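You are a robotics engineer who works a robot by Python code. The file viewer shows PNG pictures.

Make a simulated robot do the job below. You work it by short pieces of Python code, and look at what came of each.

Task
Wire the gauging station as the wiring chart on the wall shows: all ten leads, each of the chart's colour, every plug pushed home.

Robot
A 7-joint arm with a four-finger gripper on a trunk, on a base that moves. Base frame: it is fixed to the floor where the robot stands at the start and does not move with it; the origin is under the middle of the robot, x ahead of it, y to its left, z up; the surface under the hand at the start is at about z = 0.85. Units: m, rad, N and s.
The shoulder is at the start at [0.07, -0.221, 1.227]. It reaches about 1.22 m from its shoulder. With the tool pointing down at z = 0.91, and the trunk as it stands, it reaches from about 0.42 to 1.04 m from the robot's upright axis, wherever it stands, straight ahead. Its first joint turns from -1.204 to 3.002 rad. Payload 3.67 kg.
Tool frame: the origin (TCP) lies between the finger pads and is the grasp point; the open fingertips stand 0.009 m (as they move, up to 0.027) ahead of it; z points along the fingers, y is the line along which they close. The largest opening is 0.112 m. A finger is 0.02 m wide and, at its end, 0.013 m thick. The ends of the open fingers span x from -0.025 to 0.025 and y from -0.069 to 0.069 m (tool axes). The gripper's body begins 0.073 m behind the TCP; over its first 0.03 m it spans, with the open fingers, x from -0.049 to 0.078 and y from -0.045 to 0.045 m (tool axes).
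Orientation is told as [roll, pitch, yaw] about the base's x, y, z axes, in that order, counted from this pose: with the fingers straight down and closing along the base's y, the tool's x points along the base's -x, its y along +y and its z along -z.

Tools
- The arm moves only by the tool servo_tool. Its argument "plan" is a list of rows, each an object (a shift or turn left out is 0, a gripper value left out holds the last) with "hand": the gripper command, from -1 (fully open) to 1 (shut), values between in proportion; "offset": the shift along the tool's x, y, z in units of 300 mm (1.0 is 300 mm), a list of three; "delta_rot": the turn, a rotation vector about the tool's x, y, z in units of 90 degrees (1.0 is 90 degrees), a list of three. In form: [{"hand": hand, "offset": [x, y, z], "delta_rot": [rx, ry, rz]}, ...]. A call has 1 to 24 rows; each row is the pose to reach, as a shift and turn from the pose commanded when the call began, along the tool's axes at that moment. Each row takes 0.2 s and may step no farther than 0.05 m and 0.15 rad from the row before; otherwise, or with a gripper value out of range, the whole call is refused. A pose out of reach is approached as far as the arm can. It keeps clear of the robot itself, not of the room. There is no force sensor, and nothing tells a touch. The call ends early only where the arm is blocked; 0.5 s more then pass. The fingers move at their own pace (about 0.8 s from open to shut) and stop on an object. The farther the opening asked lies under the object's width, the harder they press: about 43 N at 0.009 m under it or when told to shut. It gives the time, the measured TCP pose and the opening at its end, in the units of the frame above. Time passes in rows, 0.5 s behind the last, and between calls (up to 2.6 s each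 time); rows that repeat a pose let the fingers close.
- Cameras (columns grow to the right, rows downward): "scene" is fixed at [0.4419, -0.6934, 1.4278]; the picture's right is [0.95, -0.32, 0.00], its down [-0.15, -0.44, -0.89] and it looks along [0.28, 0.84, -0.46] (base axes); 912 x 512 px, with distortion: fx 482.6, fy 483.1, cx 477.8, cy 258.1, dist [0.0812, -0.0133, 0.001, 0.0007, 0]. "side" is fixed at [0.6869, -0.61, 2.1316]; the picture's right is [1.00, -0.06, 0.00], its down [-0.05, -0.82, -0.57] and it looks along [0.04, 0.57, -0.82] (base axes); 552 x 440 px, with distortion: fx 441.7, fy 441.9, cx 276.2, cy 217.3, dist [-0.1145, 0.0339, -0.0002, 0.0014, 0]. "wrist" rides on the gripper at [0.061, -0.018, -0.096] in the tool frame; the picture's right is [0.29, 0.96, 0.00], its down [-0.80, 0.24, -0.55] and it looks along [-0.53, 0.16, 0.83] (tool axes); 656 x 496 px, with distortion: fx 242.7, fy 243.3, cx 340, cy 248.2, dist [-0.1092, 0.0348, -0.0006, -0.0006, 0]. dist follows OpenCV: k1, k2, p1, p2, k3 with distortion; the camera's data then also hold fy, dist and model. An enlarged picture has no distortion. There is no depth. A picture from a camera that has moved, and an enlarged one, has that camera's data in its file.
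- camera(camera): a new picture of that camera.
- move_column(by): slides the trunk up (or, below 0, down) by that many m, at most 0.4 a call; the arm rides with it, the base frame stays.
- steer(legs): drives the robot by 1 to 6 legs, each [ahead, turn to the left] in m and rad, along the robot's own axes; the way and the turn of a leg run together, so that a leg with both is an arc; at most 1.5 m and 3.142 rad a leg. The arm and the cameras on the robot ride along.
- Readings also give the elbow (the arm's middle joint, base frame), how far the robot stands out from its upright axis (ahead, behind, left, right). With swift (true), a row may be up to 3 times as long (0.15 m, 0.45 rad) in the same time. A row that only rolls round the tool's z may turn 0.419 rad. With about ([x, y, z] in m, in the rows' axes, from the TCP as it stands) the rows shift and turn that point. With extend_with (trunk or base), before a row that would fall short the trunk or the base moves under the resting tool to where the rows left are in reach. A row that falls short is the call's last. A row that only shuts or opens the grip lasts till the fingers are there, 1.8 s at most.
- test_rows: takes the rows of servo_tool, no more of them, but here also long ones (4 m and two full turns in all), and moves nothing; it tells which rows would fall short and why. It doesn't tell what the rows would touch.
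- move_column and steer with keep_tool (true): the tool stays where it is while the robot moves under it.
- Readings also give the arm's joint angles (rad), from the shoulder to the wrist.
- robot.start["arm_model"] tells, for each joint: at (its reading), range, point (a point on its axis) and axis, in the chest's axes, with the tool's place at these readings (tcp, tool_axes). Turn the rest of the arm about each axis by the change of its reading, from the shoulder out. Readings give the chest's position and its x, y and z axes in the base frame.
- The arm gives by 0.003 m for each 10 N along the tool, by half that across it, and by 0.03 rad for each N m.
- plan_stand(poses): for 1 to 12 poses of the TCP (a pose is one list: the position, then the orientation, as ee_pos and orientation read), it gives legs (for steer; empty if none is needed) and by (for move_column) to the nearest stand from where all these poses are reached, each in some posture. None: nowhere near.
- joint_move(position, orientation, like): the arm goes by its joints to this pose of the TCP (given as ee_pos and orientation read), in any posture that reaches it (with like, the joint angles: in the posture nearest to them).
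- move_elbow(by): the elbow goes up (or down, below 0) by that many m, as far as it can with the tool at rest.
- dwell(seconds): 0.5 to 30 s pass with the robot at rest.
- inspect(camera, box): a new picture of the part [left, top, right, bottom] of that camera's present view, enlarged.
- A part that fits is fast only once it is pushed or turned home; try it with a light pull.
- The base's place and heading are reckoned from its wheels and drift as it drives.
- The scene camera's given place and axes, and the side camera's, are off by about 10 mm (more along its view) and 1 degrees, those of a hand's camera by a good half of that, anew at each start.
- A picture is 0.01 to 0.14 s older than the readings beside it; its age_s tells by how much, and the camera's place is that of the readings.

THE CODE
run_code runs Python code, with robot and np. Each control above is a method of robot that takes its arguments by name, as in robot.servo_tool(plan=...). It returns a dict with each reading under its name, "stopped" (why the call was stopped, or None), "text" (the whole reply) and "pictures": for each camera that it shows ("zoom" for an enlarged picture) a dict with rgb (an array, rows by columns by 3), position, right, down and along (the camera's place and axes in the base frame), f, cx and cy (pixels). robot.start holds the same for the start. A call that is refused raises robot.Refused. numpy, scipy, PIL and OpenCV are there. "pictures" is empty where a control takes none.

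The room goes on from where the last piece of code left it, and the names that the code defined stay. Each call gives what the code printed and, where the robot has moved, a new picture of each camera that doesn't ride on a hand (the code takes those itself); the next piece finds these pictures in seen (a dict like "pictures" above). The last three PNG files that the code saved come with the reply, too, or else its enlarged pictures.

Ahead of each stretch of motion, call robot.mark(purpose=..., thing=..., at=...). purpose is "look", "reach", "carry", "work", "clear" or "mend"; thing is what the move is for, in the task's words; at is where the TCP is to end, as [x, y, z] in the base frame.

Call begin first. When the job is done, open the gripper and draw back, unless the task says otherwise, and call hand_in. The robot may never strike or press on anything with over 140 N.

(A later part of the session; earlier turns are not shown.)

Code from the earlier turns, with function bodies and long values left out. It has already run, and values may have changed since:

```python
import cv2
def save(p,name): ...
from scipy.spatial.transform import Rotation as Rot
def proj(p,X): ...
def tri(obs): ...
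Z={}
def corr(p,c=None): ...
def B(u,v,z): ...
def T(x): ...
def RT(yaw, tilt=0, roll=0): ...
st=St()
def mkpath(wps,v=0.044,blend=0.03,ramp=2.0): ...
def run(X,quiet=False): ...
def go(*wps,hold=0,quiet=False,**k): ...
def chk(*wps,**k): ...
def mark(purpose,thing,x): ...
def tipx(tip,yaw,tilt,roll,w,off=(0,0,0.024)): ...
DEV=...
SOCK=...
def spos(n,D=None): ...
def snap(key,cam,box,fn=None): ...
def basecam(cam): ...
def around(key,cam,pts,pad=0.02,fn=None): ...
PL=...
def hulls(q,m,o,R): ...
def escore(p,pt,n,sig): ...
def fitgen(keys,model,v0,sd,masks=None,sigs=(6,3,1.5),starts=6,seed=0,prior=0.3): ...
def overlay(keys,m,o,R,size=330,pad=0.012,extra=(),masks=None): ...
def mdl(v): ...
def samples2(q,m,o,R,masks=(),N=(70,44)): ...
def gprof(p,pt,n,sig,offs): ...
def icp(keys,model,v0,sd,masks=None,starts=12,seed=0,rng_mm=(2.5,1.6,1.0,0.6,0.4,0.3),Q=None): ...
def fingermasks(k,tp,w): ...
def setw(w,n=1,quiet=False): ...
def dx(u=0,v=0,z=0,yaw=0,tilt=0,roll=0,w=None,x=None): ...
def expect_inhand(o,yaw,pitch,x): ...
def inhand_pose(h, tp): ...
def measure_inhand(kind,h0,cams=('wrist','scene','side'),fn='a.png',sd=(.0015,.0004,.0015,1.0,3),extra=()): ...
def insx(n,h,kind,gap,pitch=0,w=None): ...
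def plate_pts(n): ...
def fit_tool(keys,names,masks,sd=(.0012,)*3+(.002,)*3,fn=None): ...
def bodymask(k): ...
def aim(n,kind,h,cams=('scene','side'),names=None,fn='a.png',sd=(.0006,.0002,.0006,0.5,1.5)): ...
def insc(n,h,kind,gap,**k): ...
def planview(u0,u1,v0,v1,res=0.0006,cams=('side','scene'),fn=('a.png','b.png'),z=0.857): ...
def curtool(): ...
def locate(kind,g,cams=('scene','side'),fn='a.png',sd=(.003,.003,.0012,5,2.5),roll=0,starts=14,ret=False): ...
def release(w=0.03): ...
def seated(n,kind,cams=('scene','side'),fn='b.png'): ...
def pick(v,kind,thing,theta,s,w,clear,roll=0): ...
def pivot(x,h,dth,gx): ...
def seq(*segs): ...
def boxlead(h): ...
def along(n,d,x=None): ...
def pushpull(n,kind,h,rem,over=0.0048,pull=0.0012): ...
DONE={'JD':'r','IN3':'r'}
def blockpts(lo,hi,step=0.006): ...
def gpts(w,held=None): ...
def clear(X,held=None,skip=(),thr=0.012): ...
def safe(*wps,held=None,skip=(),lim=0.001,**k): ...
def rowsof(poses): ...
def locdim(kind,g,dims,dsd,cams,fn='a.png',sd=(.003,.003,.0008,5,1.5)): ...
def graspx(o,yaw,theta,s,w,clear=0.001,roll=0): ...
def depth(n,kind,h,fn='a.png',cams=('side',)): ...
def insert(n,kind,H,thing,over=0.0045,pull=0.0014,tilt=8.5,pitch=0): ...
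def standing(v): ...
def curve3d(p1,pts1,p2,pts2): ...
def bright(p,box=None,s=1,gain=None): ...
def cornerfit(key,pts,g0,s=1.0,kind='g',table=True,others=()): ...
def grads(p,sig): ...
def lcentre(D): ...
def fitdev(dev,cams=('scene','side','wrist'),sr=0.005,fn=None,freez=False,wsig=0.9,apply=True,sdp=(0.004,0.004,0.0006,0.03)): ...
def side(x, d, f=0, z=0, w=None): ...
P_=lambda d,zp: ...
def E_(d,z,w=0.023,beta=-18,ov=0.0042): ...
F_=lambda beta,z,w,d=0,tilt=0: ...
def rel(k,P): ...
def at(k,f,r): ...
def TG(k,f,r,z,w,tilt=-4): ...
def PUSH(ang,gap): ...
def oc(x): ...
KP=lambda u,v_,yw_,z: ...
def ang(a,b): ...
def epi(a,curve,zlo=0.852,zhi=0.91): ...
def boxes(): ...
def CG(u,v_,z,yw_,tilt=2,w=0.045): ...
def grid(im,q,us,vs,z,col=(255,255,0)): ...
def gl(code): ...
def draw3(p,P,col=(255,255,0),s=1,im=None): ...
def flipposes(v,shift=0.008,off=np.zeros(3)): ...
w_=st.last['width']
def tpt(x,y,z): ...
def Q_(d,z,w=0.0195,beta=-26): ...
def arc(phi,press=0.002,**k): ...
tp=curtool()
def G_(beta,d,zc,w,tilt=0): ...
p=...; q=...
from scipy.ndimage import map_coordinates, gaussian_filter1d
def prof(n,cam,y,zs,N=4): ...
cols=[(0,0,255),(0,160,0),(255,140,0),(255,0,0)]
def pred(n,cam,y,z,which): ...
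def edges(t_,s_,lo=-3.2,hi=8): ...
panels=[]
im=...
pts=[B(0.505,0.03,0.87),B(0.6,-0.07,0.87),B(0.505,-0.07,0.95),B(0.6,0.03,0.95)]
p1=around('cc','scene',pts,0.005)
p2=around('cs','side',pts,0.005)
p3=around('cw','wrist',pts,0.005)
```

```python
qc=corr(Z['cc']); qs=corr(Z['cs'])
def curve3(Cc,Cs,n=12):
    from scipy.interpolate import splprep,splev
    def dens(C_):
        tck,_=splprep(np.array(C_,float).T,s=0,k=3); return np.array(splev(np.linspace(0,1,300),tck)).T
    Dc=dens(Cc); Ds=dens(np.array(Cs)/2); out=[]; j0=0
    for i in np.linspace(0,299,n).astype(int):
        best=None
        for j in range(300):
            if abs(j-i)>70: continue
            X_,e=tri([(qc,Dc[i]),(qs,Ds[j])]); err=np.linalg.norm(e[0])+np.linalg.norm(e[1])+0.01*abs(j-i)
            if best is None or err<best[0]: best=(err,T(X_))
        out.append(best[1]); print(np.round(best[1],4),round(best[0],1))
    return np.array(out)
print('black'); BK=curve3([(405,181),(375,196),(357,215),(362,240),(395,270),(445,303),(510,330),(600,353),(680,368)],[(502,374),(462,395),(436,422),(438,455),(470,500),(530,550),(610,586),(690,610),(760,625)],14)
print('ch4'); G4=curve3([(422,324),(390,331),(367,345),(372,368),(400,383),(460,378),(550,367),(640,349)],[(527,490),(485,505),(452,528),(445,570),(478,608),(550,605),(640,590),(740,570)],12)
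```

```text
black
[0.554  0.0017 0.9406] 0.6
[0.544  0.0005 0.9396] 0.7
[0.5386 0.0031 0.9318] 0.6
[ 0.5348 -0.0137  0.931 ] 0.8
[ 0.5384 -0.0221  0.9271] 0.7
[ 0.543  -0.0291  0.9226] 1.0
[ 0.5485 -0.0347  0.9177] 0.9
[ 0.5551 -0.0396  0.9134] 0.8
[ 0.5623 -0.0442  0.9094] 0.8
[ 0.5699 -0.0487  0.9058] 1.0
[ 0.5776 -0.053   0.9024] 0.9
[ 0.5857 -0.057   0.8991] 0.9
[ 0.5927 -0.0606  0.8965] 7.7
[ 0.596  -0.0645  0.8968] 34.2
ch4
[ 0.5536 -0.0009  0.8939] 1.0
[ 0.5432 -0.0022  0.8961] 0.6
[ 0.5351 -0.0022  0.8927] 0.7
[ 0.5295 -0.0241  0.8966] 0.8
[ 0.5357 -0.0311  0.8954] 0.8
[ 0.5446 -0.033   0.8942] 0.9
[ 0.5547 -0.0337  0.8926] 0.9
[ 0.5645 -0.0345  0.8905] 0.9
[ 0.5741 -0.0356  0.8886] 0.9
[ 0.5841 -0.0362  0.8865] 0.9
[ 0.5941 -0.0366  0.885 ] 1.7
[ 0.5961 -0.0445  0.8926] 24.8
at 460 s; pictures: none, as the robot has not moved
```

```python
WK=0.064; EXT=0.0205
def K_(u,v_,z,yw_=-4,tilt=7,roll=-8): return tipx(np.array([u,v_,z])-offk,yw_,tilt,roll,WK,off=(-0.025,WK/2,EXT))
offk=np.array([-0.0008,0.0008,0.0005])
hov=K_(0.557,0.0115,0.897); top=K_(0.553,0.014,0.985)
def cabclear(x):
    P_=B(*x[:3])+gpts(x[6])['fing']@RT(*x[3:6]).T; Pt=np.array([T(a) for a in P_])
    return [round(float(np.linalg.norm(Pt[:,None]-C3[None],axis=2).min()*1e3-2),1) for C3 in (BK[:12],G4[2:11])]
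x0=st.x.copy()
print(hov,clear(mkpath([top,hov])),chk(top,hov)); print([cabclear(top+(hov-top)*t) for t in (0.4,0.6,0.8,1)],cabclear(K_(0.565,0.0052,0.8895)))
mark('reach','grey plug in CH 4',K_(0.564,0.0052,0.8895))
safe(top,hov,v=0.028,blend=0.03)
p=snap('cw3','wrist',[270,150,460,310]); q=corr(p); tp=curtool(); im=bright(p,s=2); w_=st.last['width']
for x_ in (0.025,0.005,-0.005,-0.025):
    for z_,col in ((EXT,(255,0,0)),(EXT-0.002,(255,255,0)),(EXT+0.002,(0,0,255))):
        uv=proj(q,tpt(x_,w_/2,z_))*2; cv2.circle(im,(int(uv[0]),int(uv[1])),3,col,-1)
for yy in (-0.008,0.008):
    for zz in (-0.0061,0.0061):
        uv=proj(q,B(0.564,0.0017+yy,0.8929+zz))*2; cv2.circle(im,(int(uv[0]),int(uv[1])),3,(255,0,255),-1)
save(im,'a.png'); print(T(tpt(-0.025,w_/2,EXT)),T(tp[0]-st.p))
p1=around('cc2','scene',pts,0.005); save(bright(p1),'b.png')
```

```text
[ 0.5285 -0.0166  0.9181 -4.      7.     -8.      0.064 ] {'fing/PRINT': (1.9, 5), 'fing/CH4': (0.1, 7)} every row is in reach
[[8.1, 47.8], [8.2, 31.2], [9.8, 16.5], [10.0, 12.1]] [2.1, 7.4]
clear {'fing/PRINT': (1.3, 8), 'fing/CH4': (0.1, 10)} | every row is in reach
Traceback (most recent call last):
  File "code260", line 12, in <module>
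    safe(top,hov,v=0.028,blend=0.03)
    ~~~~^^^^^^^^^^^^^^^^^^^^^^^^^^^^
  File "code42", line 39, in safe
    if any(d<lim*1e3 for d,i in c.values()) or not t.startswith('every'): raise RuntimeError('path not safe')
                                                                          ^^^^^^^^^^^^^^^^^^^^^^^^^^^^^^^^^^^
RuntimeError: path not safe
at 460 s; pictures: scene, side
```

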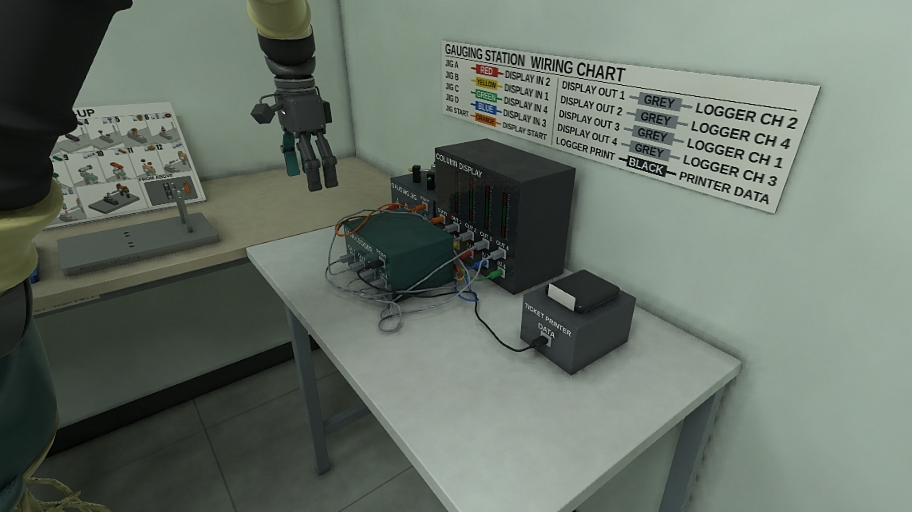

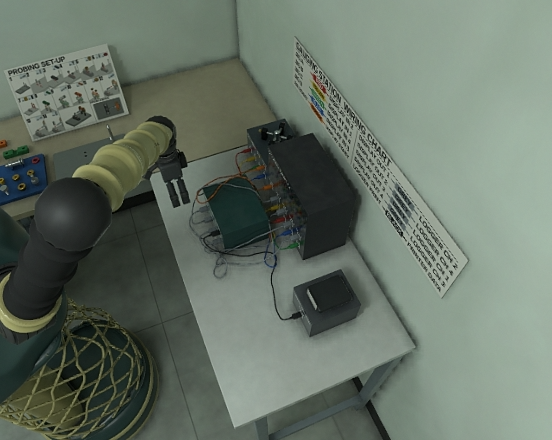

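```python
hov=K_(0.554,0.013,0.897); top=K_(0.549,0.016,0.985)
mark('reach','grey plug in CH 4',K_(0.564,0.0052,0.8895))
safe(top,hov,v=0.028,blend=0.03)
p=snap('cw3','wrist',[270,150,460,310]); q=corr(p); tp=curtool(); im=bright(p,s=2); w_=st.last['width']
for x_ in (0.025,0.005,-0.005,-0.025):
    for z_,col in ((EXT,(255,0,0)),(EXT-0.002,(255,255,0)),(EXT+0.002,(0,0,255))):
        uv=proj(q,tpt(x_,w_/2,z_))*2; cv2.circle(im,(int(uv[0]),int(uv[1])),3,col,-1)
for yy in (-0.008,0.008):
    for zz in (-0.0061,0.0061):
        uv=proj(q,B(0.564,0.0017+yy,0.8929+zz))*2; cv2.circle(im,(int(uv[0]),int(uv[1])),3,(255,0,255),-1)
save(im,'a.png'); print(T(tpt(-0.025,w_/2,EXT)),T(tp[0]-st.p))
p1=around('cc2','scene',pts,0.005); save(bright(p1),'b.png')
```

```text
clear {'fing/PRINT': (4.5, 8), 'fing/CH4': (1.8, 10)} | every row is in reach
t 462.9 cmd [ 0.5255 -0.0151  0.9181 -4.      7.     -8.      0.064 ] err mm [-1.2  0.2 -1.6] deg [-0.15 -0.35  0.03] w 0.064 q [ 2.57  0.32  0.14  2.25 -1.13 -0.59  1.48] cz 1.1553
[0.5536 0.0119 0.8959] [-0.0012 -0.0003 -0.0005]
at 463 s; pictures: scene, side, a.png, b.png
```

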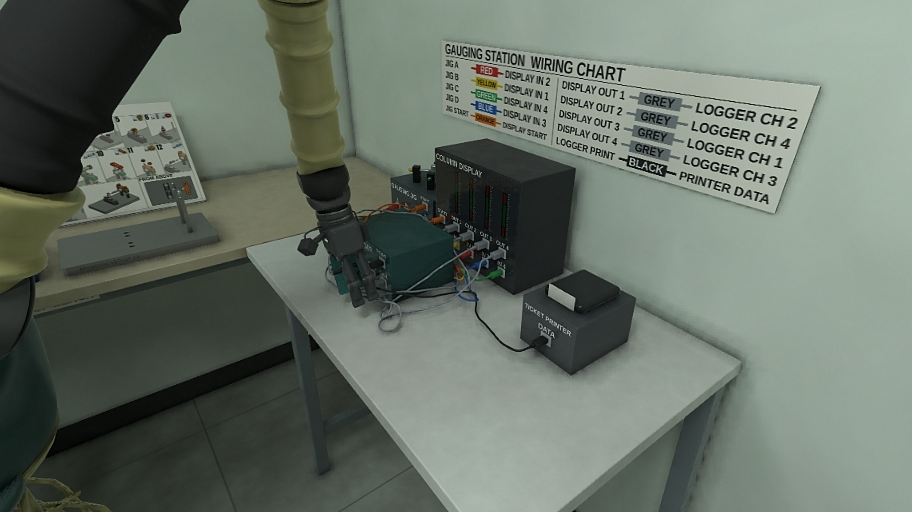

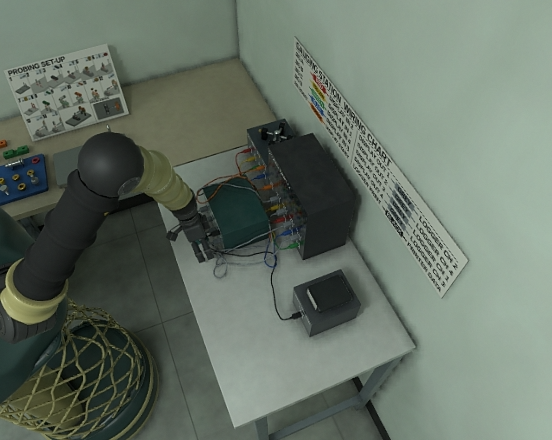

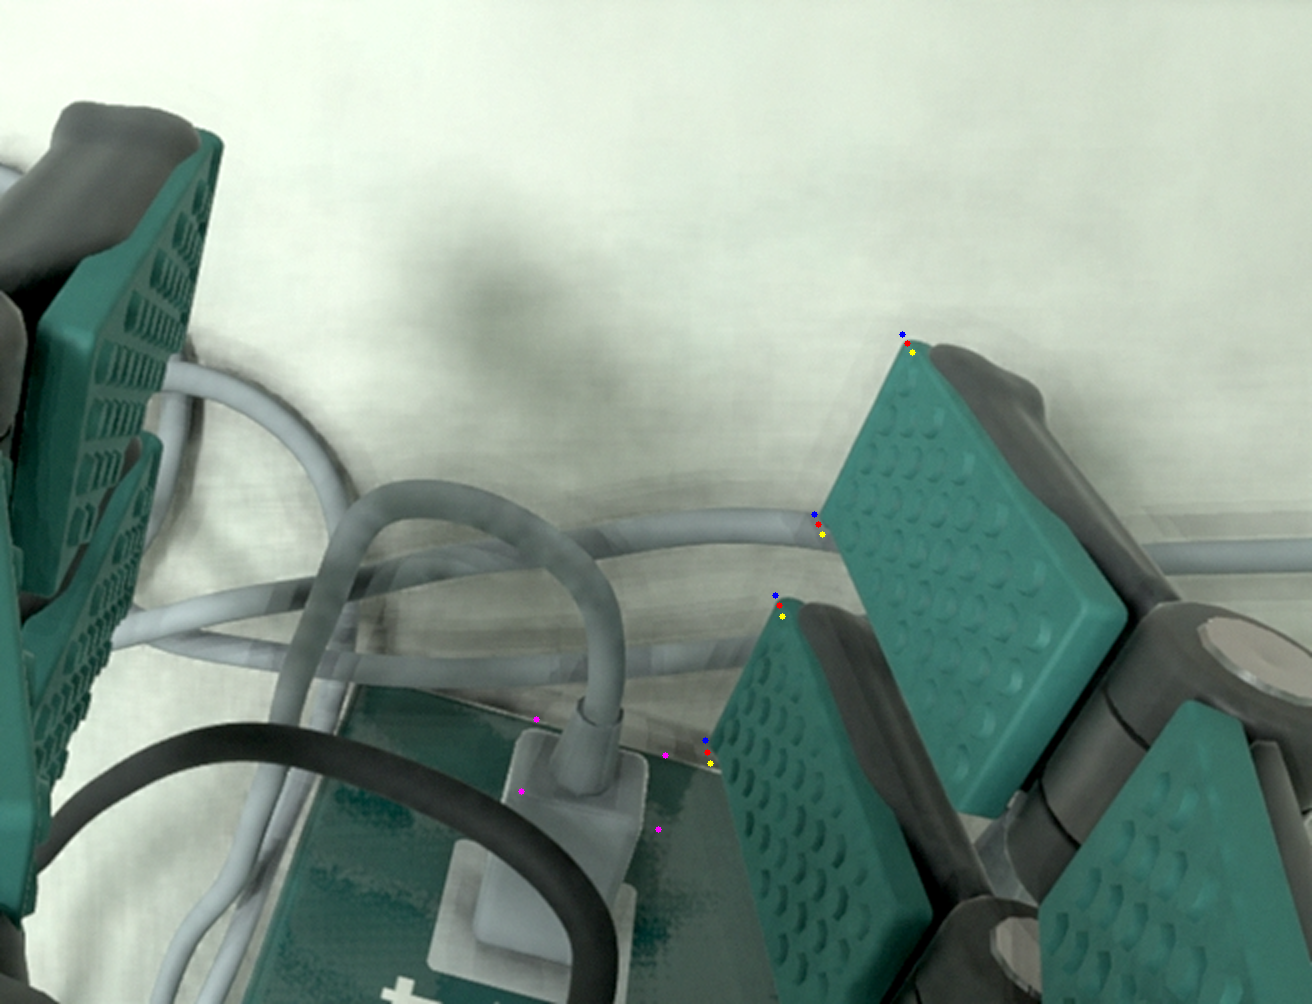

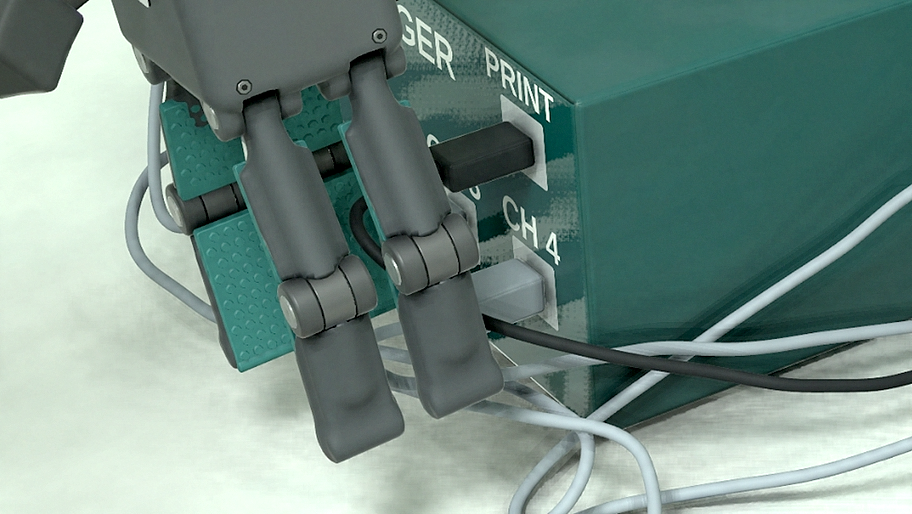

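```python
xh=st.x.copy(); x1=dx(u=0.0075,v=-0.0076,z=-0.0066)
mark('reach','grey plug in CH 4',x1)
go(dx(u=0.002,v=-0.006,z=-0.0055),x1,v=0.005,blend=0.002,ramp=1.2)
def showk(fn):
    p=snap('cw3','wrist',[330,220,440,310]); q=corr(p); tp_=curtool(); im=bright(p); w_=st.last['width']
    for x_ in (-0.005,-0.025):
        uv=proj(q,tp_[0]+tp_[1]@np.array([x_,w_/2,EXT])); cv2.circle(im,(int(uv[0]),int(uv[1])),3,(255,0,0),-1)
    for yy in (-0.008,0.008):
        for zz in (-0.0061,0.0061):
            uv=proj(q,B(0.564,0.0017+yy,0.8929+zz)); cv2.circle(im,(int(uv[0]),int(uv[1])),3,(255,0,255),-1)
    save(im,fn); print('pad corner',T(tp_[0]+tp_[1]@np.array([-0.025,w_/2,EXT])),'true-cmd',T(tp_[0]-st.p))
showk('a.png')
p1=around('cc2','scene',pts,0.005); save(bright(p1),'b.png')
p2=around('cs2','side',pts,0.005); save(bright(p2,s=2),'c.png')
```

```text
t 464.1 cmd [ 0.533  -0.0227  0.9115 -4.      7.     -8.      0.064 ] err mm [-1.1  0.7  1. ] deg [-0.21 -0.23  0.09] w 0.064 q [ 2.56  0.34  0.13  2.24 -1.15 -0.58  1.48] cz 1.1553
pad corner [0.5613 0.0047 0.8902] true-cmd [-0.001   0.0001  0.0003]
at 464 s; pictures: scene, side, a.png, b.png, c.png
```

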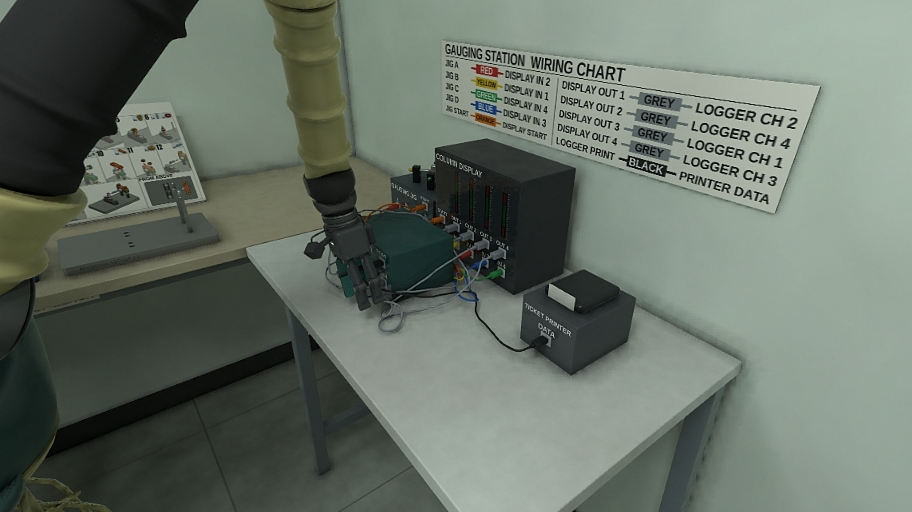

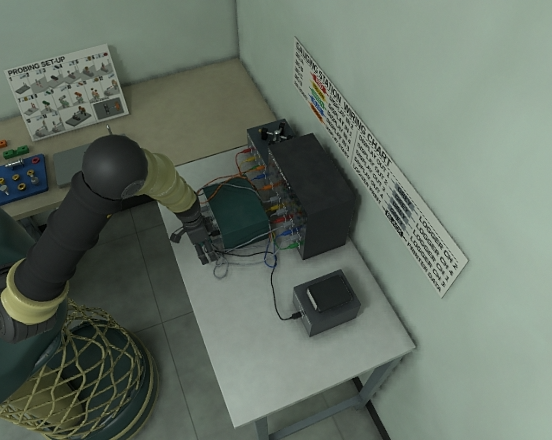

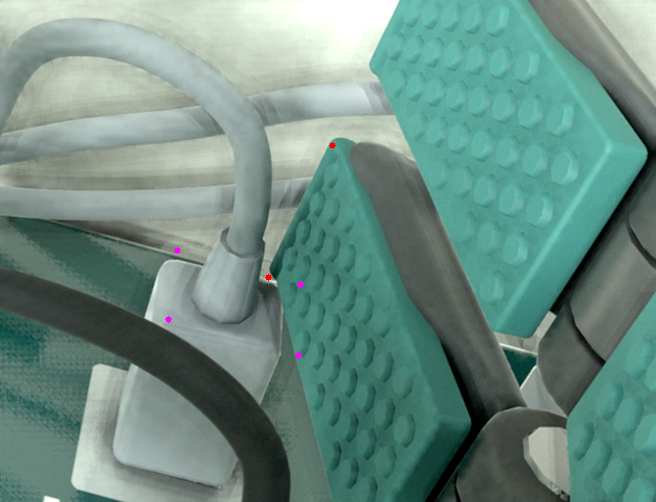

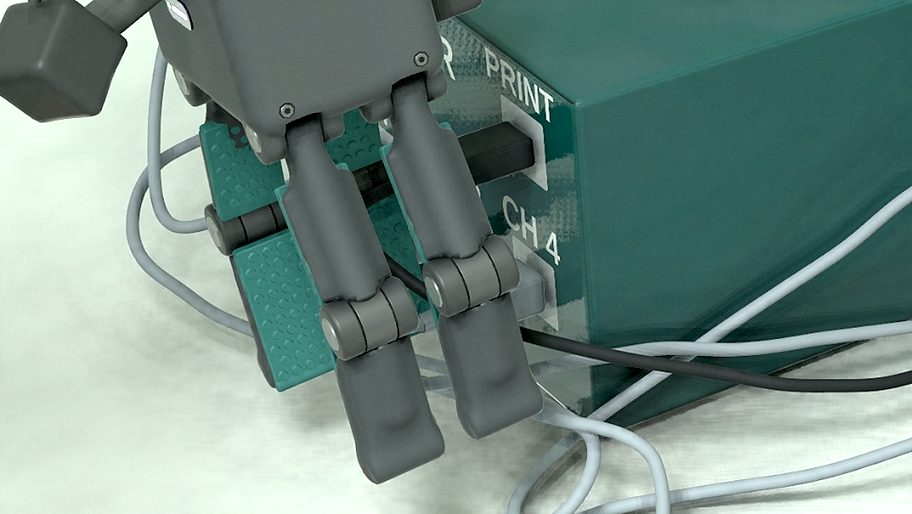

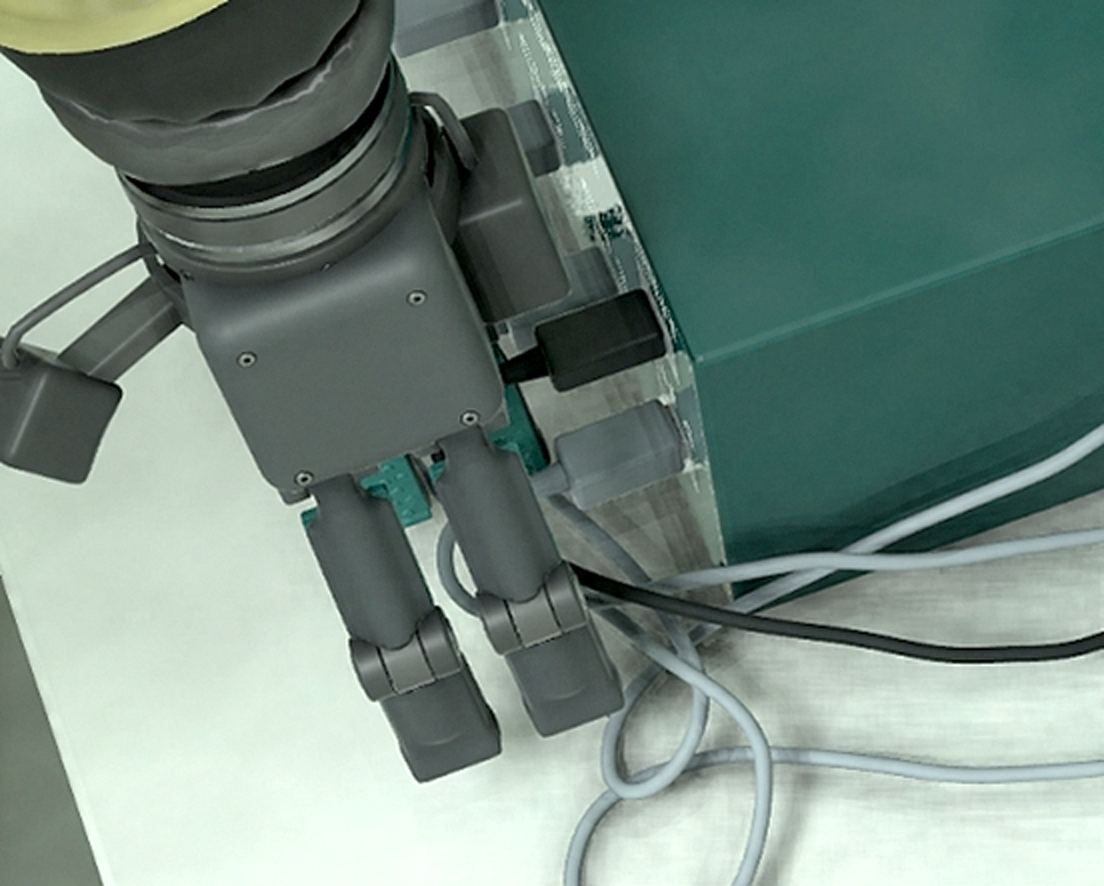

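```python
xb=st.x.copy(); xp=dx(u=0.0085,v=-0.0016)
mark('work','grey plug in CH 4',xp)
go(dx(u=0.001,v=-0.0016),xp,v=0.003,blend=0.0005,ramp=1)
showk('a.png')
for cam,zs in (('scene',[(-0.008,z) for z in np.linspace(-0.001,0.004,8)]),('side',[(y,0.0061) for y in np.linspace(-0.001,0.005,8)])):
    for n in ('CH2','CH4'):
        t_,s_=prof(n,cam,0,zs,N=1); print(cam,n,[(float(a),b) for a,b in edges(t_,s_,lo=-3.6,hi=3.5)])
p1=around('cc2','scene',[spos('CH4')],0.03); save(bright(p1),'b.png')
p2=around('cs2','side',pts,0.005); save(bright(p2,s=2),'c.png')
```

```text
t 465.3 cmd [ 0.5415 -0.0243  0.9115 -4.      7.     -8.      0.064 ] err mm [-5.7  0.3  0.8] deg [ 0.79 -0.87  0.02] w 0.0642 q [ 2.55  0.35  0.13  2.23 -1.13 -0.6   1.44] cz 1.1553
pad corner [0.5669 0.0038 0.8899] true-cmd [-0.0035  0.0005  0.0003]
scene CH2 [(0.5, 43), (1.25, 34), (1.95, -26)]
scene CH4 [(-1.55, -17), (-0.95, 35), (-0.4, -18), (1.0, 14), (1.8, 16), (2.45, -80), (3.05, 16)]
side CH2 [(-1.9, -14), (-0.85, 76), (-0.0, -48), (1.3, 22), (1.95, -18)]
side CH4 [(-1.2, 22), (-0.05, -23), (0.6, 18)]
at 465 s; pictures: scene, side, a.png, b.png, c.png
```

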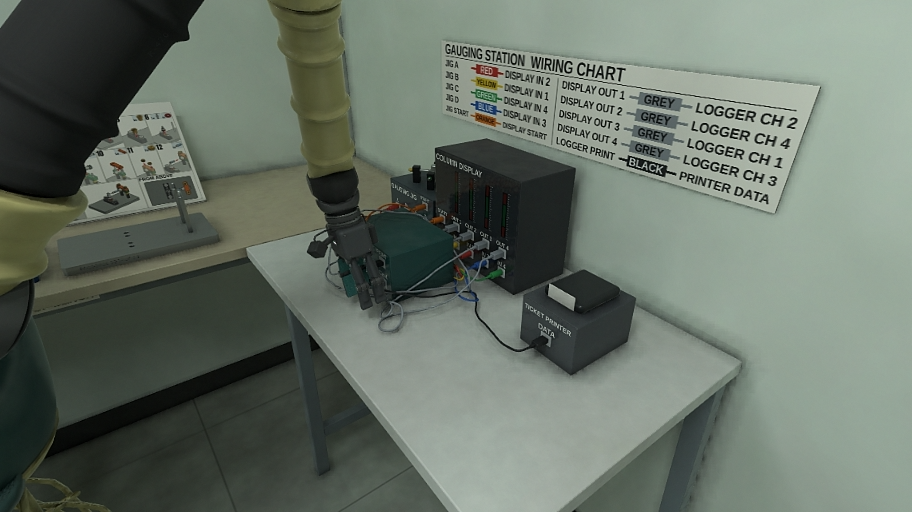

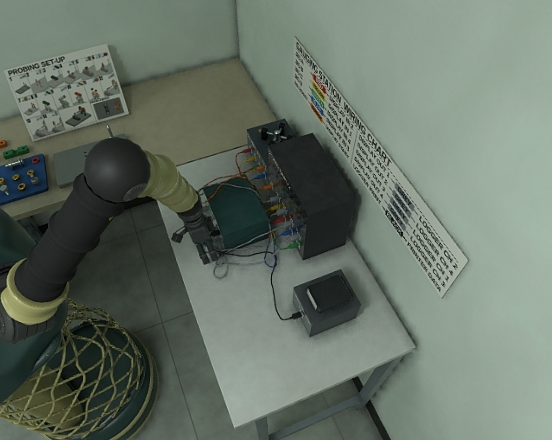

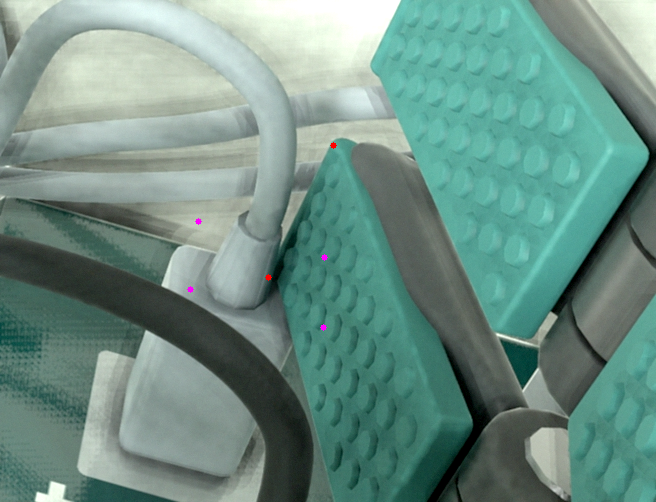

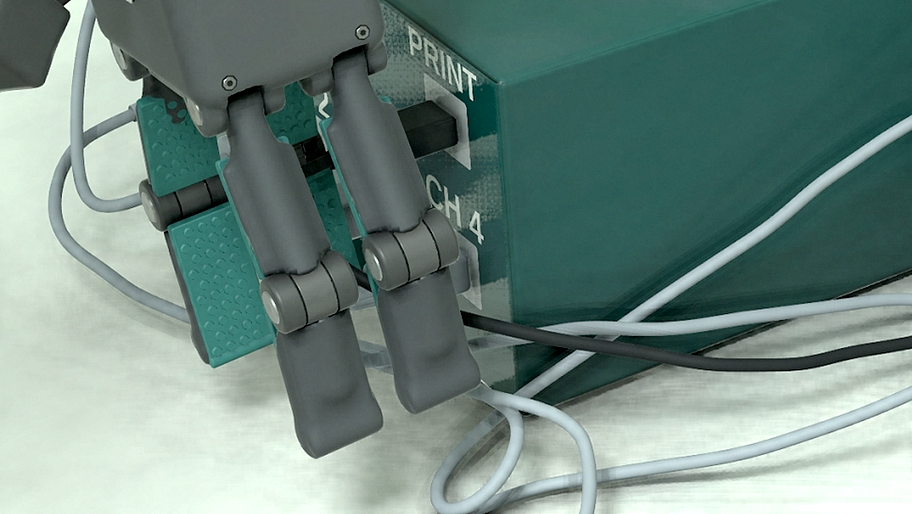

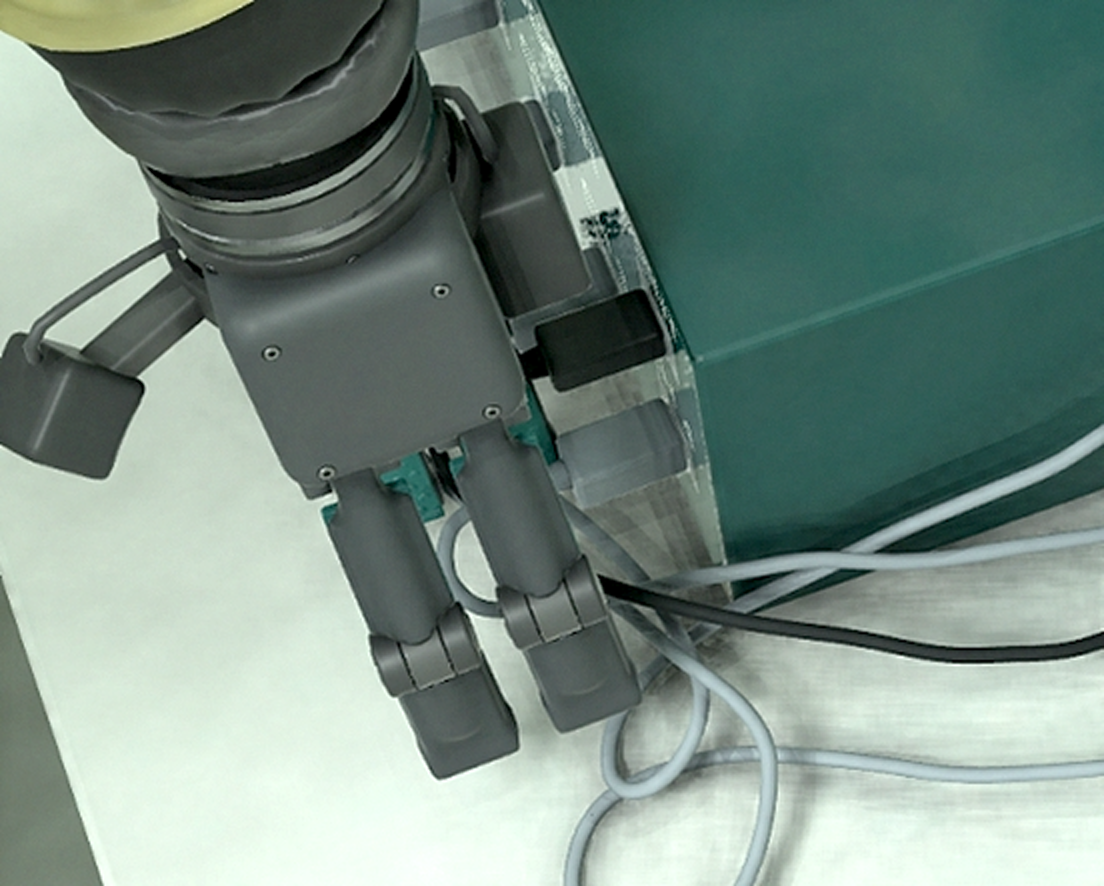

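```python
x1=dx(x=xh,u=-0.001,z=0.004); x2=dx(x=xh,u=-0.005,v=0.003,z=0.085)
mark('clear','grey plug in CH 4',x2)
X=np.vstack([mkpath([dx(u=-0.009,v=0.002),x1],v=0.006,blend=0.003,ramp=1)[:-1]]); 
x0=st.x.copy(); st.x=X[-1].copy(); X2=mkpath([x1,x2],v=0.022,blend=0.003,ramp=1.5); st.x=x0
run(np.vstack([X,X2]))
for cam,zs in (('scene',[(-0.008,z) for z in np.linspace(-0.001,0.004,8)]),('side',[(y,0.0061) for y in np.linspace(-0.001,0.005,8)])):
    for n in ('CH1','CH2','CH3','CH4'):
        t_,s_=prof(n,cam,0,zs,N=2); print(cam,n,[(float(a),b) for a,b in edges(t_,s_,lo=-3.6,hi=3.5)])
p1=around('cc2','scene',pts,0.02); save(bright(p1),'b.png')
p=snap('cw','wrist',[200,100,520,360]); save(bright(p),'a.png')
```

```text
t 467.7 cmd [ 0.5205 -0.0121  1.0031 -4.      7.     -8.      0.064 ] err mm [-0.6 -0.7  0.7] deg [-0.21 -0.29  0.03] w 0.0638 q [ 2.72  0.4   0.21  2.25 -1.   -0.77  1.36] cz 1.1556
scene CH1 []
scene CH2 [(-1.1, 33), (-0.55, -33), (0.05, 12), (0.75, 20), (1.5, 29), (2.15, -92), (2.75, 17)]
scene CH3 [(-1.6, -13), (-1.05, 45), (-0.55, -33), (0.1, 15), (0.8, 18), (1.6, 24), (2.3, -77), (2.9, 15)]
scene CH4 [(-1.55, -30), (-0.95, 30), (-0.45, -13), (1.0, 21), (1.8, 28), (2.45, -110), (3.05, 20)]
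side CH1 [(-1.85, -15), (-0.7, 52), (0.25, -37), (1.25, 34), (2.1, -25)]
side CH2 [(-2.0, -14), (-0.95, 47), (-0.0, -32), (1.3, 26), (1.95, -22)]
side CH3 [(-2.05, -12), (-0.95, 49), (-0.05, -37), (1.35, 26), (1.95, -25)]
side CH4 [(-2.15, -16), (-0.9, 39), (-0.0, -38), (0.6, 24), (1.15, -15)]
at 468 s; pictures: scene, side, b.png, a.png
```

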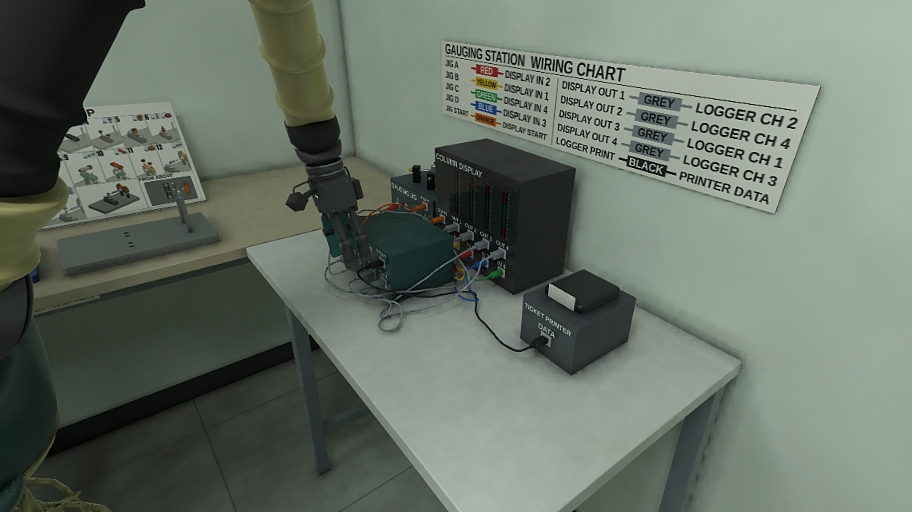

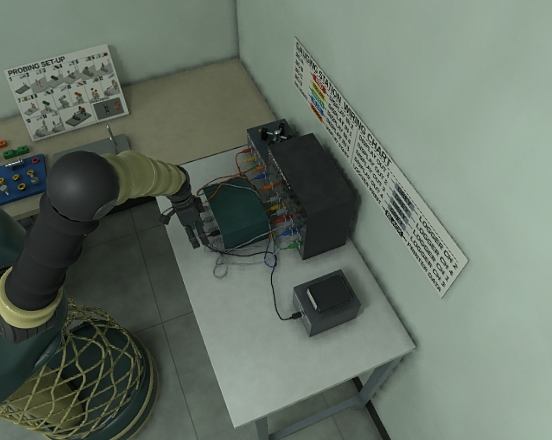

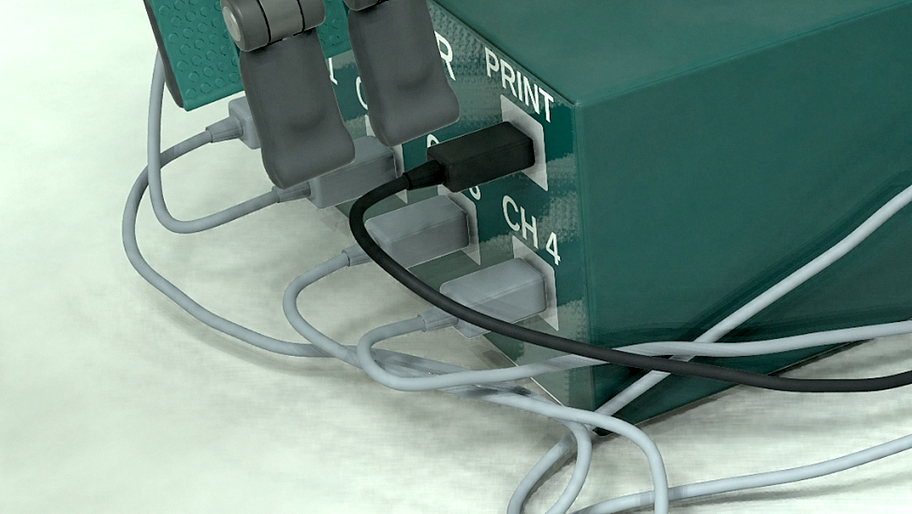

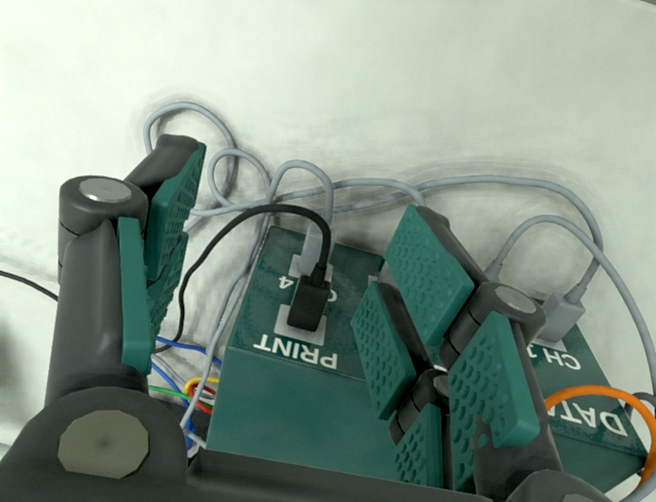

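```python
def prof2(n,cam,zs,t0,t1,N=3):
    d=DEV[SOCK[n][0]]; Rd=Rot.from_euler('z',d['yaw']).as_matrix(); ts=np.arange(t0,t1,0.00005); acc=0
    for i in range(N):
        p=around('z',cam,[spos(n),spos(n)-0.03*Rd[:,0]],0.012); q=corr(p); g_=p['rgb'].astype(float).mean(2); S=[]
        for (yy,zz) in zs:
            uv=proj(q,spos(n)+np.outer(ts,Rd[:,0])+yy*Rd[:,1]+zz*np.array([0,0,1.])); S.append(map_coordinates(g_,[uv[:,1],uv[:,0]],order=3))
        acc=acc+np.mean(S,0)/N
    return ts*1e3,acc
def strongest(t_,s_,sign,lo,hi):
    g_=sign*np.gradient(gaussian_filter1d(s_,3),t_); m_=(t_>lo)&(t_<hi); i=np.argmax(np.where(m_,g_,-1e9)); return t_[i],g_[i]
for n in ('PRINT','DATA'):
    m=PL['k']
    t_,s_=prof2(n,'side',[(y,m['h']) for y in np.linspace(-0.003,0.003,7)],-0.005,0.005); fr=strongest(t_,s_,1,-3,-0.7); pl=strongest(t_,s_,-1,fr[0],fr[0]+2.4); pe=pred(n,'side',0,m['h'],'top')
    t_,s_=prof2(n,'side',[(y,-m['h']) for y in np.linspace(-0.0062,-0.003,7)],-0.034,-0.022); re=strongest(t_,s_,-1,-32,-24)
    sh=pl[0]-pe; print(n,'side front %.2f rear %.2f plate shift %.2f -> length %.2f, centre behind plate %.2f'%(fr[0],re[0],sh,fr[0]-re[0],sh-(fr[0]+re[0])/2),np.round([fr[1],re[1],pl[1]]))
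    t_,s_=prof2(n,'scene',[(-m['w'],z) for z in np.linspace(-0.001,0.003,7)],-0.005,0.009); fr=strongest(t_,s_,1,-3,0); pe=pred(n,'scene',-m['w'],0,'right'); pl=strongest(t_,s_,-1,pe-1,pe+1)
    t_,s_=prof2(n,'scene',[(m['w'],z) for z in np.linspace(0.001,0.0036,7)],-0.034,-0.022); re=strongest(t_,s_,-1,-32,-24)
    sh=pl[0]-pe; print(n,'scene front %.2f rear %.2f plate shift %.2f -> length %.2f, centre behind plate %.2f'%(fr[0],re[0],sh,fr[0]-re[0],sh-(fr[0]+re[0])/2),np.round([fr[1],re[1],pl[1]]))
```

```text
PRINT side front -0.90 rear -28.10 plate shift -0.53 -> length 27.20, centre behind plate 13.97 [77. 70. 66.]
PRINT scene front -0.95 rear -27.15 plate shift 0.07 -> length 26.20, centre behind plate 14.12 [ 66.  25. 137.]
DATA side front -1.90 rear -28.90 plate shift -1.40 -> length 27.00, centre behind plate 14.00 [ 94. 104. 103.]
DATA scene front -0.65 rear -27.20 plate shift 0.01 -> length 26.55, centre behind plate 13.93 [ 50.  54. 171.]
at 468 s; pictures: 2170_zoom.png, 2171_zoom.png, 2172_zoom.png
```

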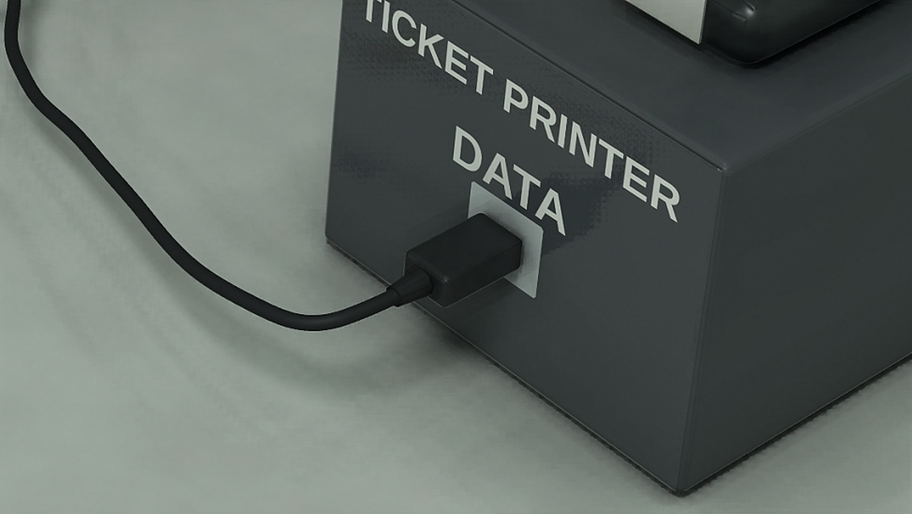

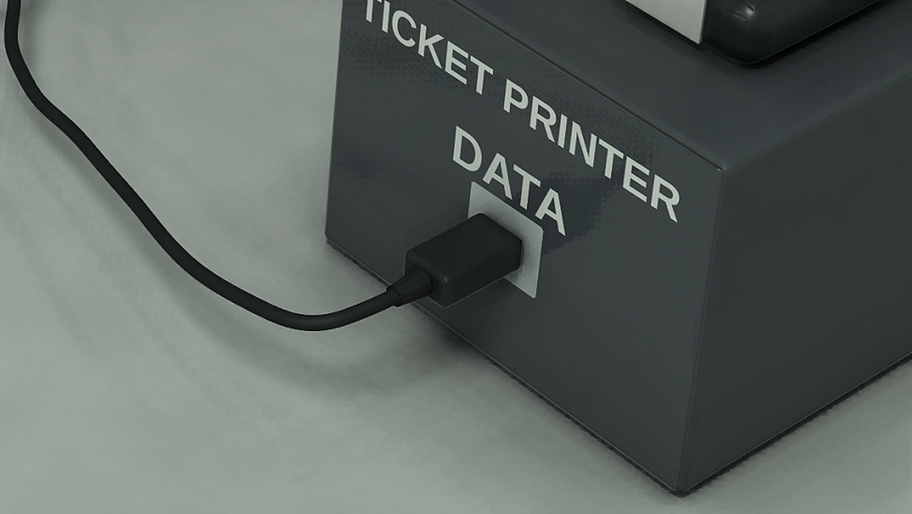

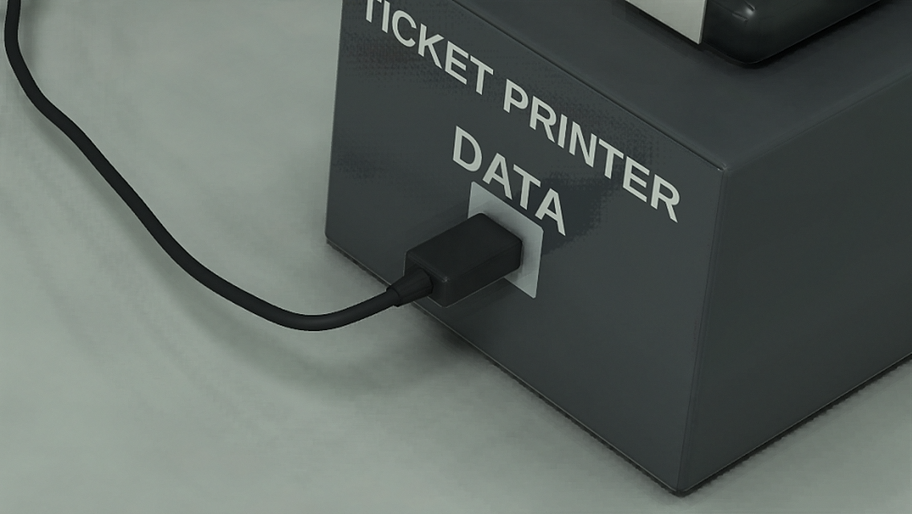

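```python
xf=np.array([0.49,-0.012,1.14,0,1,0,0.10]); mark('clear','gauging station',xf)
safe(xf,v=0.03)
for d_ in ('L','D','J','P'): fitdev(d_,cams=('scene',),apply=False)
for n,k_ in DONE.items():
    seated(n,k_,cams=(('side',) if n in ('JB','JC','JD','JA','IN1') else ('scene',)),fn=None)
p1=around('cc','scene',[B(0.47,0.22,0.88),B(0.83,0.36,0.95),B(0.83,-0.4,0.9),B(0.5,-0.15,0.86),B(0.7,-0.4,0.86)],0.02); save(bright(p1),'b.png')
p2=around('cs','side',[B(0.47,0.22,0.88),B(0.9,0.38,0.95),B(0.88,-0.4,0.9),B(0.5,-0.15,0.86),B(0.7,-0.4,0.86)],0.02); save(bright(p2,s=2),'c.png')
s0=robot.start['pictures']; now={c:robot.camera(camera=c)['pictures'][c]['rgb'] for c in ('scene','side')}
save(np.hstack([s0['side']['rgb'],now['side']]),'a.png')
```

```text
clear {} | every row is in reach
t 469.9 cmd [ 0.49  -0.012  1.14   0.     1.     0.     0.1  ] err mm [ 0.3 -1.9  0.7] deg [-0.01 -0.14  0.  ] w 0.1005 q [ 2.95  0.61  0.31  2.21 -0.76 -1.05  1.12] cz 1.1569
L []
 o [0.5924 0.0017 0.8929] yaw 0.02 shift mm [0. 0. 0.] sd [4.  4.  0.6] 1.72 deg wrist off [0. 0. 0.] rms nan
 logger from start mm [-41.6   3.4]
D [('scene', 'IN4'), ('scene', 'IN3'), ('scene', 'IN1'), ('scene', 'OUT3'), ('scene', 'OUT2'), ('scene', 'OUT1'), ('scene', 'DS')]
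 o [ 0.8199 -0.1141  0.8931] yaw -0.41 shift mm [-0.06 -0.11  0.08] sd [0.7  0.77 0.49] 0.09 deg wrist off [0. 0. 0.] rms 0.52
J [('scene', 'JS')]
 o [0.8325 0.2067 0.893 ] yaw -0.44 shift mm [-0.   -0.01 -0.  ] sd [0.84 1.27 0.56] 1.72 deg wrist off [0. 0. 0.] rms 0.0
P [('scene', 'DATA')]
 o [ 0.7258 -0.341   0.8926] yaw -0.40 shift mm [-0.15 -0.   -0.  ] sd [0.69 0.59 0.59] 1.72 deg wrist off [0. 0. 0.] rms 0.0
JD seated mm [-0.56 -0.09 -0.08] [-0.3 -0.3] [-58.1, -58.0] sd 0.17
IN3 seated mm [-0.03 -0.02  0.01] [0.2 0.2] [-50.4, -50.4] sd 0.29
IN1 seated mm [-0.71 -0.07 -0.05] [-0.2 -0.1] [-58.4, -58.3] sd 0.17
JB seated mm [-0.64 -0.08 -0.07] [-0.1 -0.1] [-59.5, -59.4] sd 0.16
JC seated mm [-0.35 -0.12 -0.1 ] [0.2 0.2] [-47.5, -47.4] sd 0.2
IN2 seated mm [-0.45  0.04  0.07] [-0.6 -0.9] [-50.6, -50.5] sd 0.28
JA seated mm [-0.62 -0.13 -0.13] [-0.2 -0.1] [-58.6, -58.5] sd 0.16
IN4 seated mm [-0.2   0.07  0.11] [-0.2 -0.3] [-56.5, -56.5] sd 0.29
JS seated mm [-0.48 -0.06 -0.11] [ 0. -0.] [-59.3, -59.3] sd 0.25
DS seated mm [-0.42  0.07  0.14] [-0.3 -0.7] [-59.3, -59.3] sd 0.26
OUT1 seated mm [-0.58  0.12  0.22] [-0.3 -0.4] [-39.9, -39.6] sd 0.3
OUT2 seated mm [-0.36 -0.02 -0.02] [0.1 0.3] [-44.9, -44.9] sd 0.3
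OUT4 seated mm [-0.42  0.01  0.04] [-0.1 -0. ] [-42.1, -42.1] sd 0.32
OUT3 seated mm [-0.45  0.01  0.04] [-0.1  0. ] [-44.7, -44.6] sd 0.31
CH1 seated mm [-0.44  0.    0.01] [0.1 0. ] [-33.7, -33.7] sd 0.21
CH4 seated mm [-0.31  0.01  0.02] [ 0.  -0.1] [-30.9, -30.8] sd 0.22
PRINT seated mm [-0.66 -0.08 -0.14] [-0.2 -0.3] [-44.4, -44.4] sd 0.21
DATA seated mm [-0.62  0.   -0.  ] [-0.8 -0.7] [-31.4, -31.4] sd 0.31
CH3 seated mm [-0.71 -0.05 -0.08] [0.5 0.7] [-31.6, -31.5] sd 0.23
CH2 seated mm [-0.49 -0.04 -0.07] [0.1 0. ] [-29.9, -29.9] sd 0.22
at 470 s; pictures: scene, side, b.png, c.png, a.png
```

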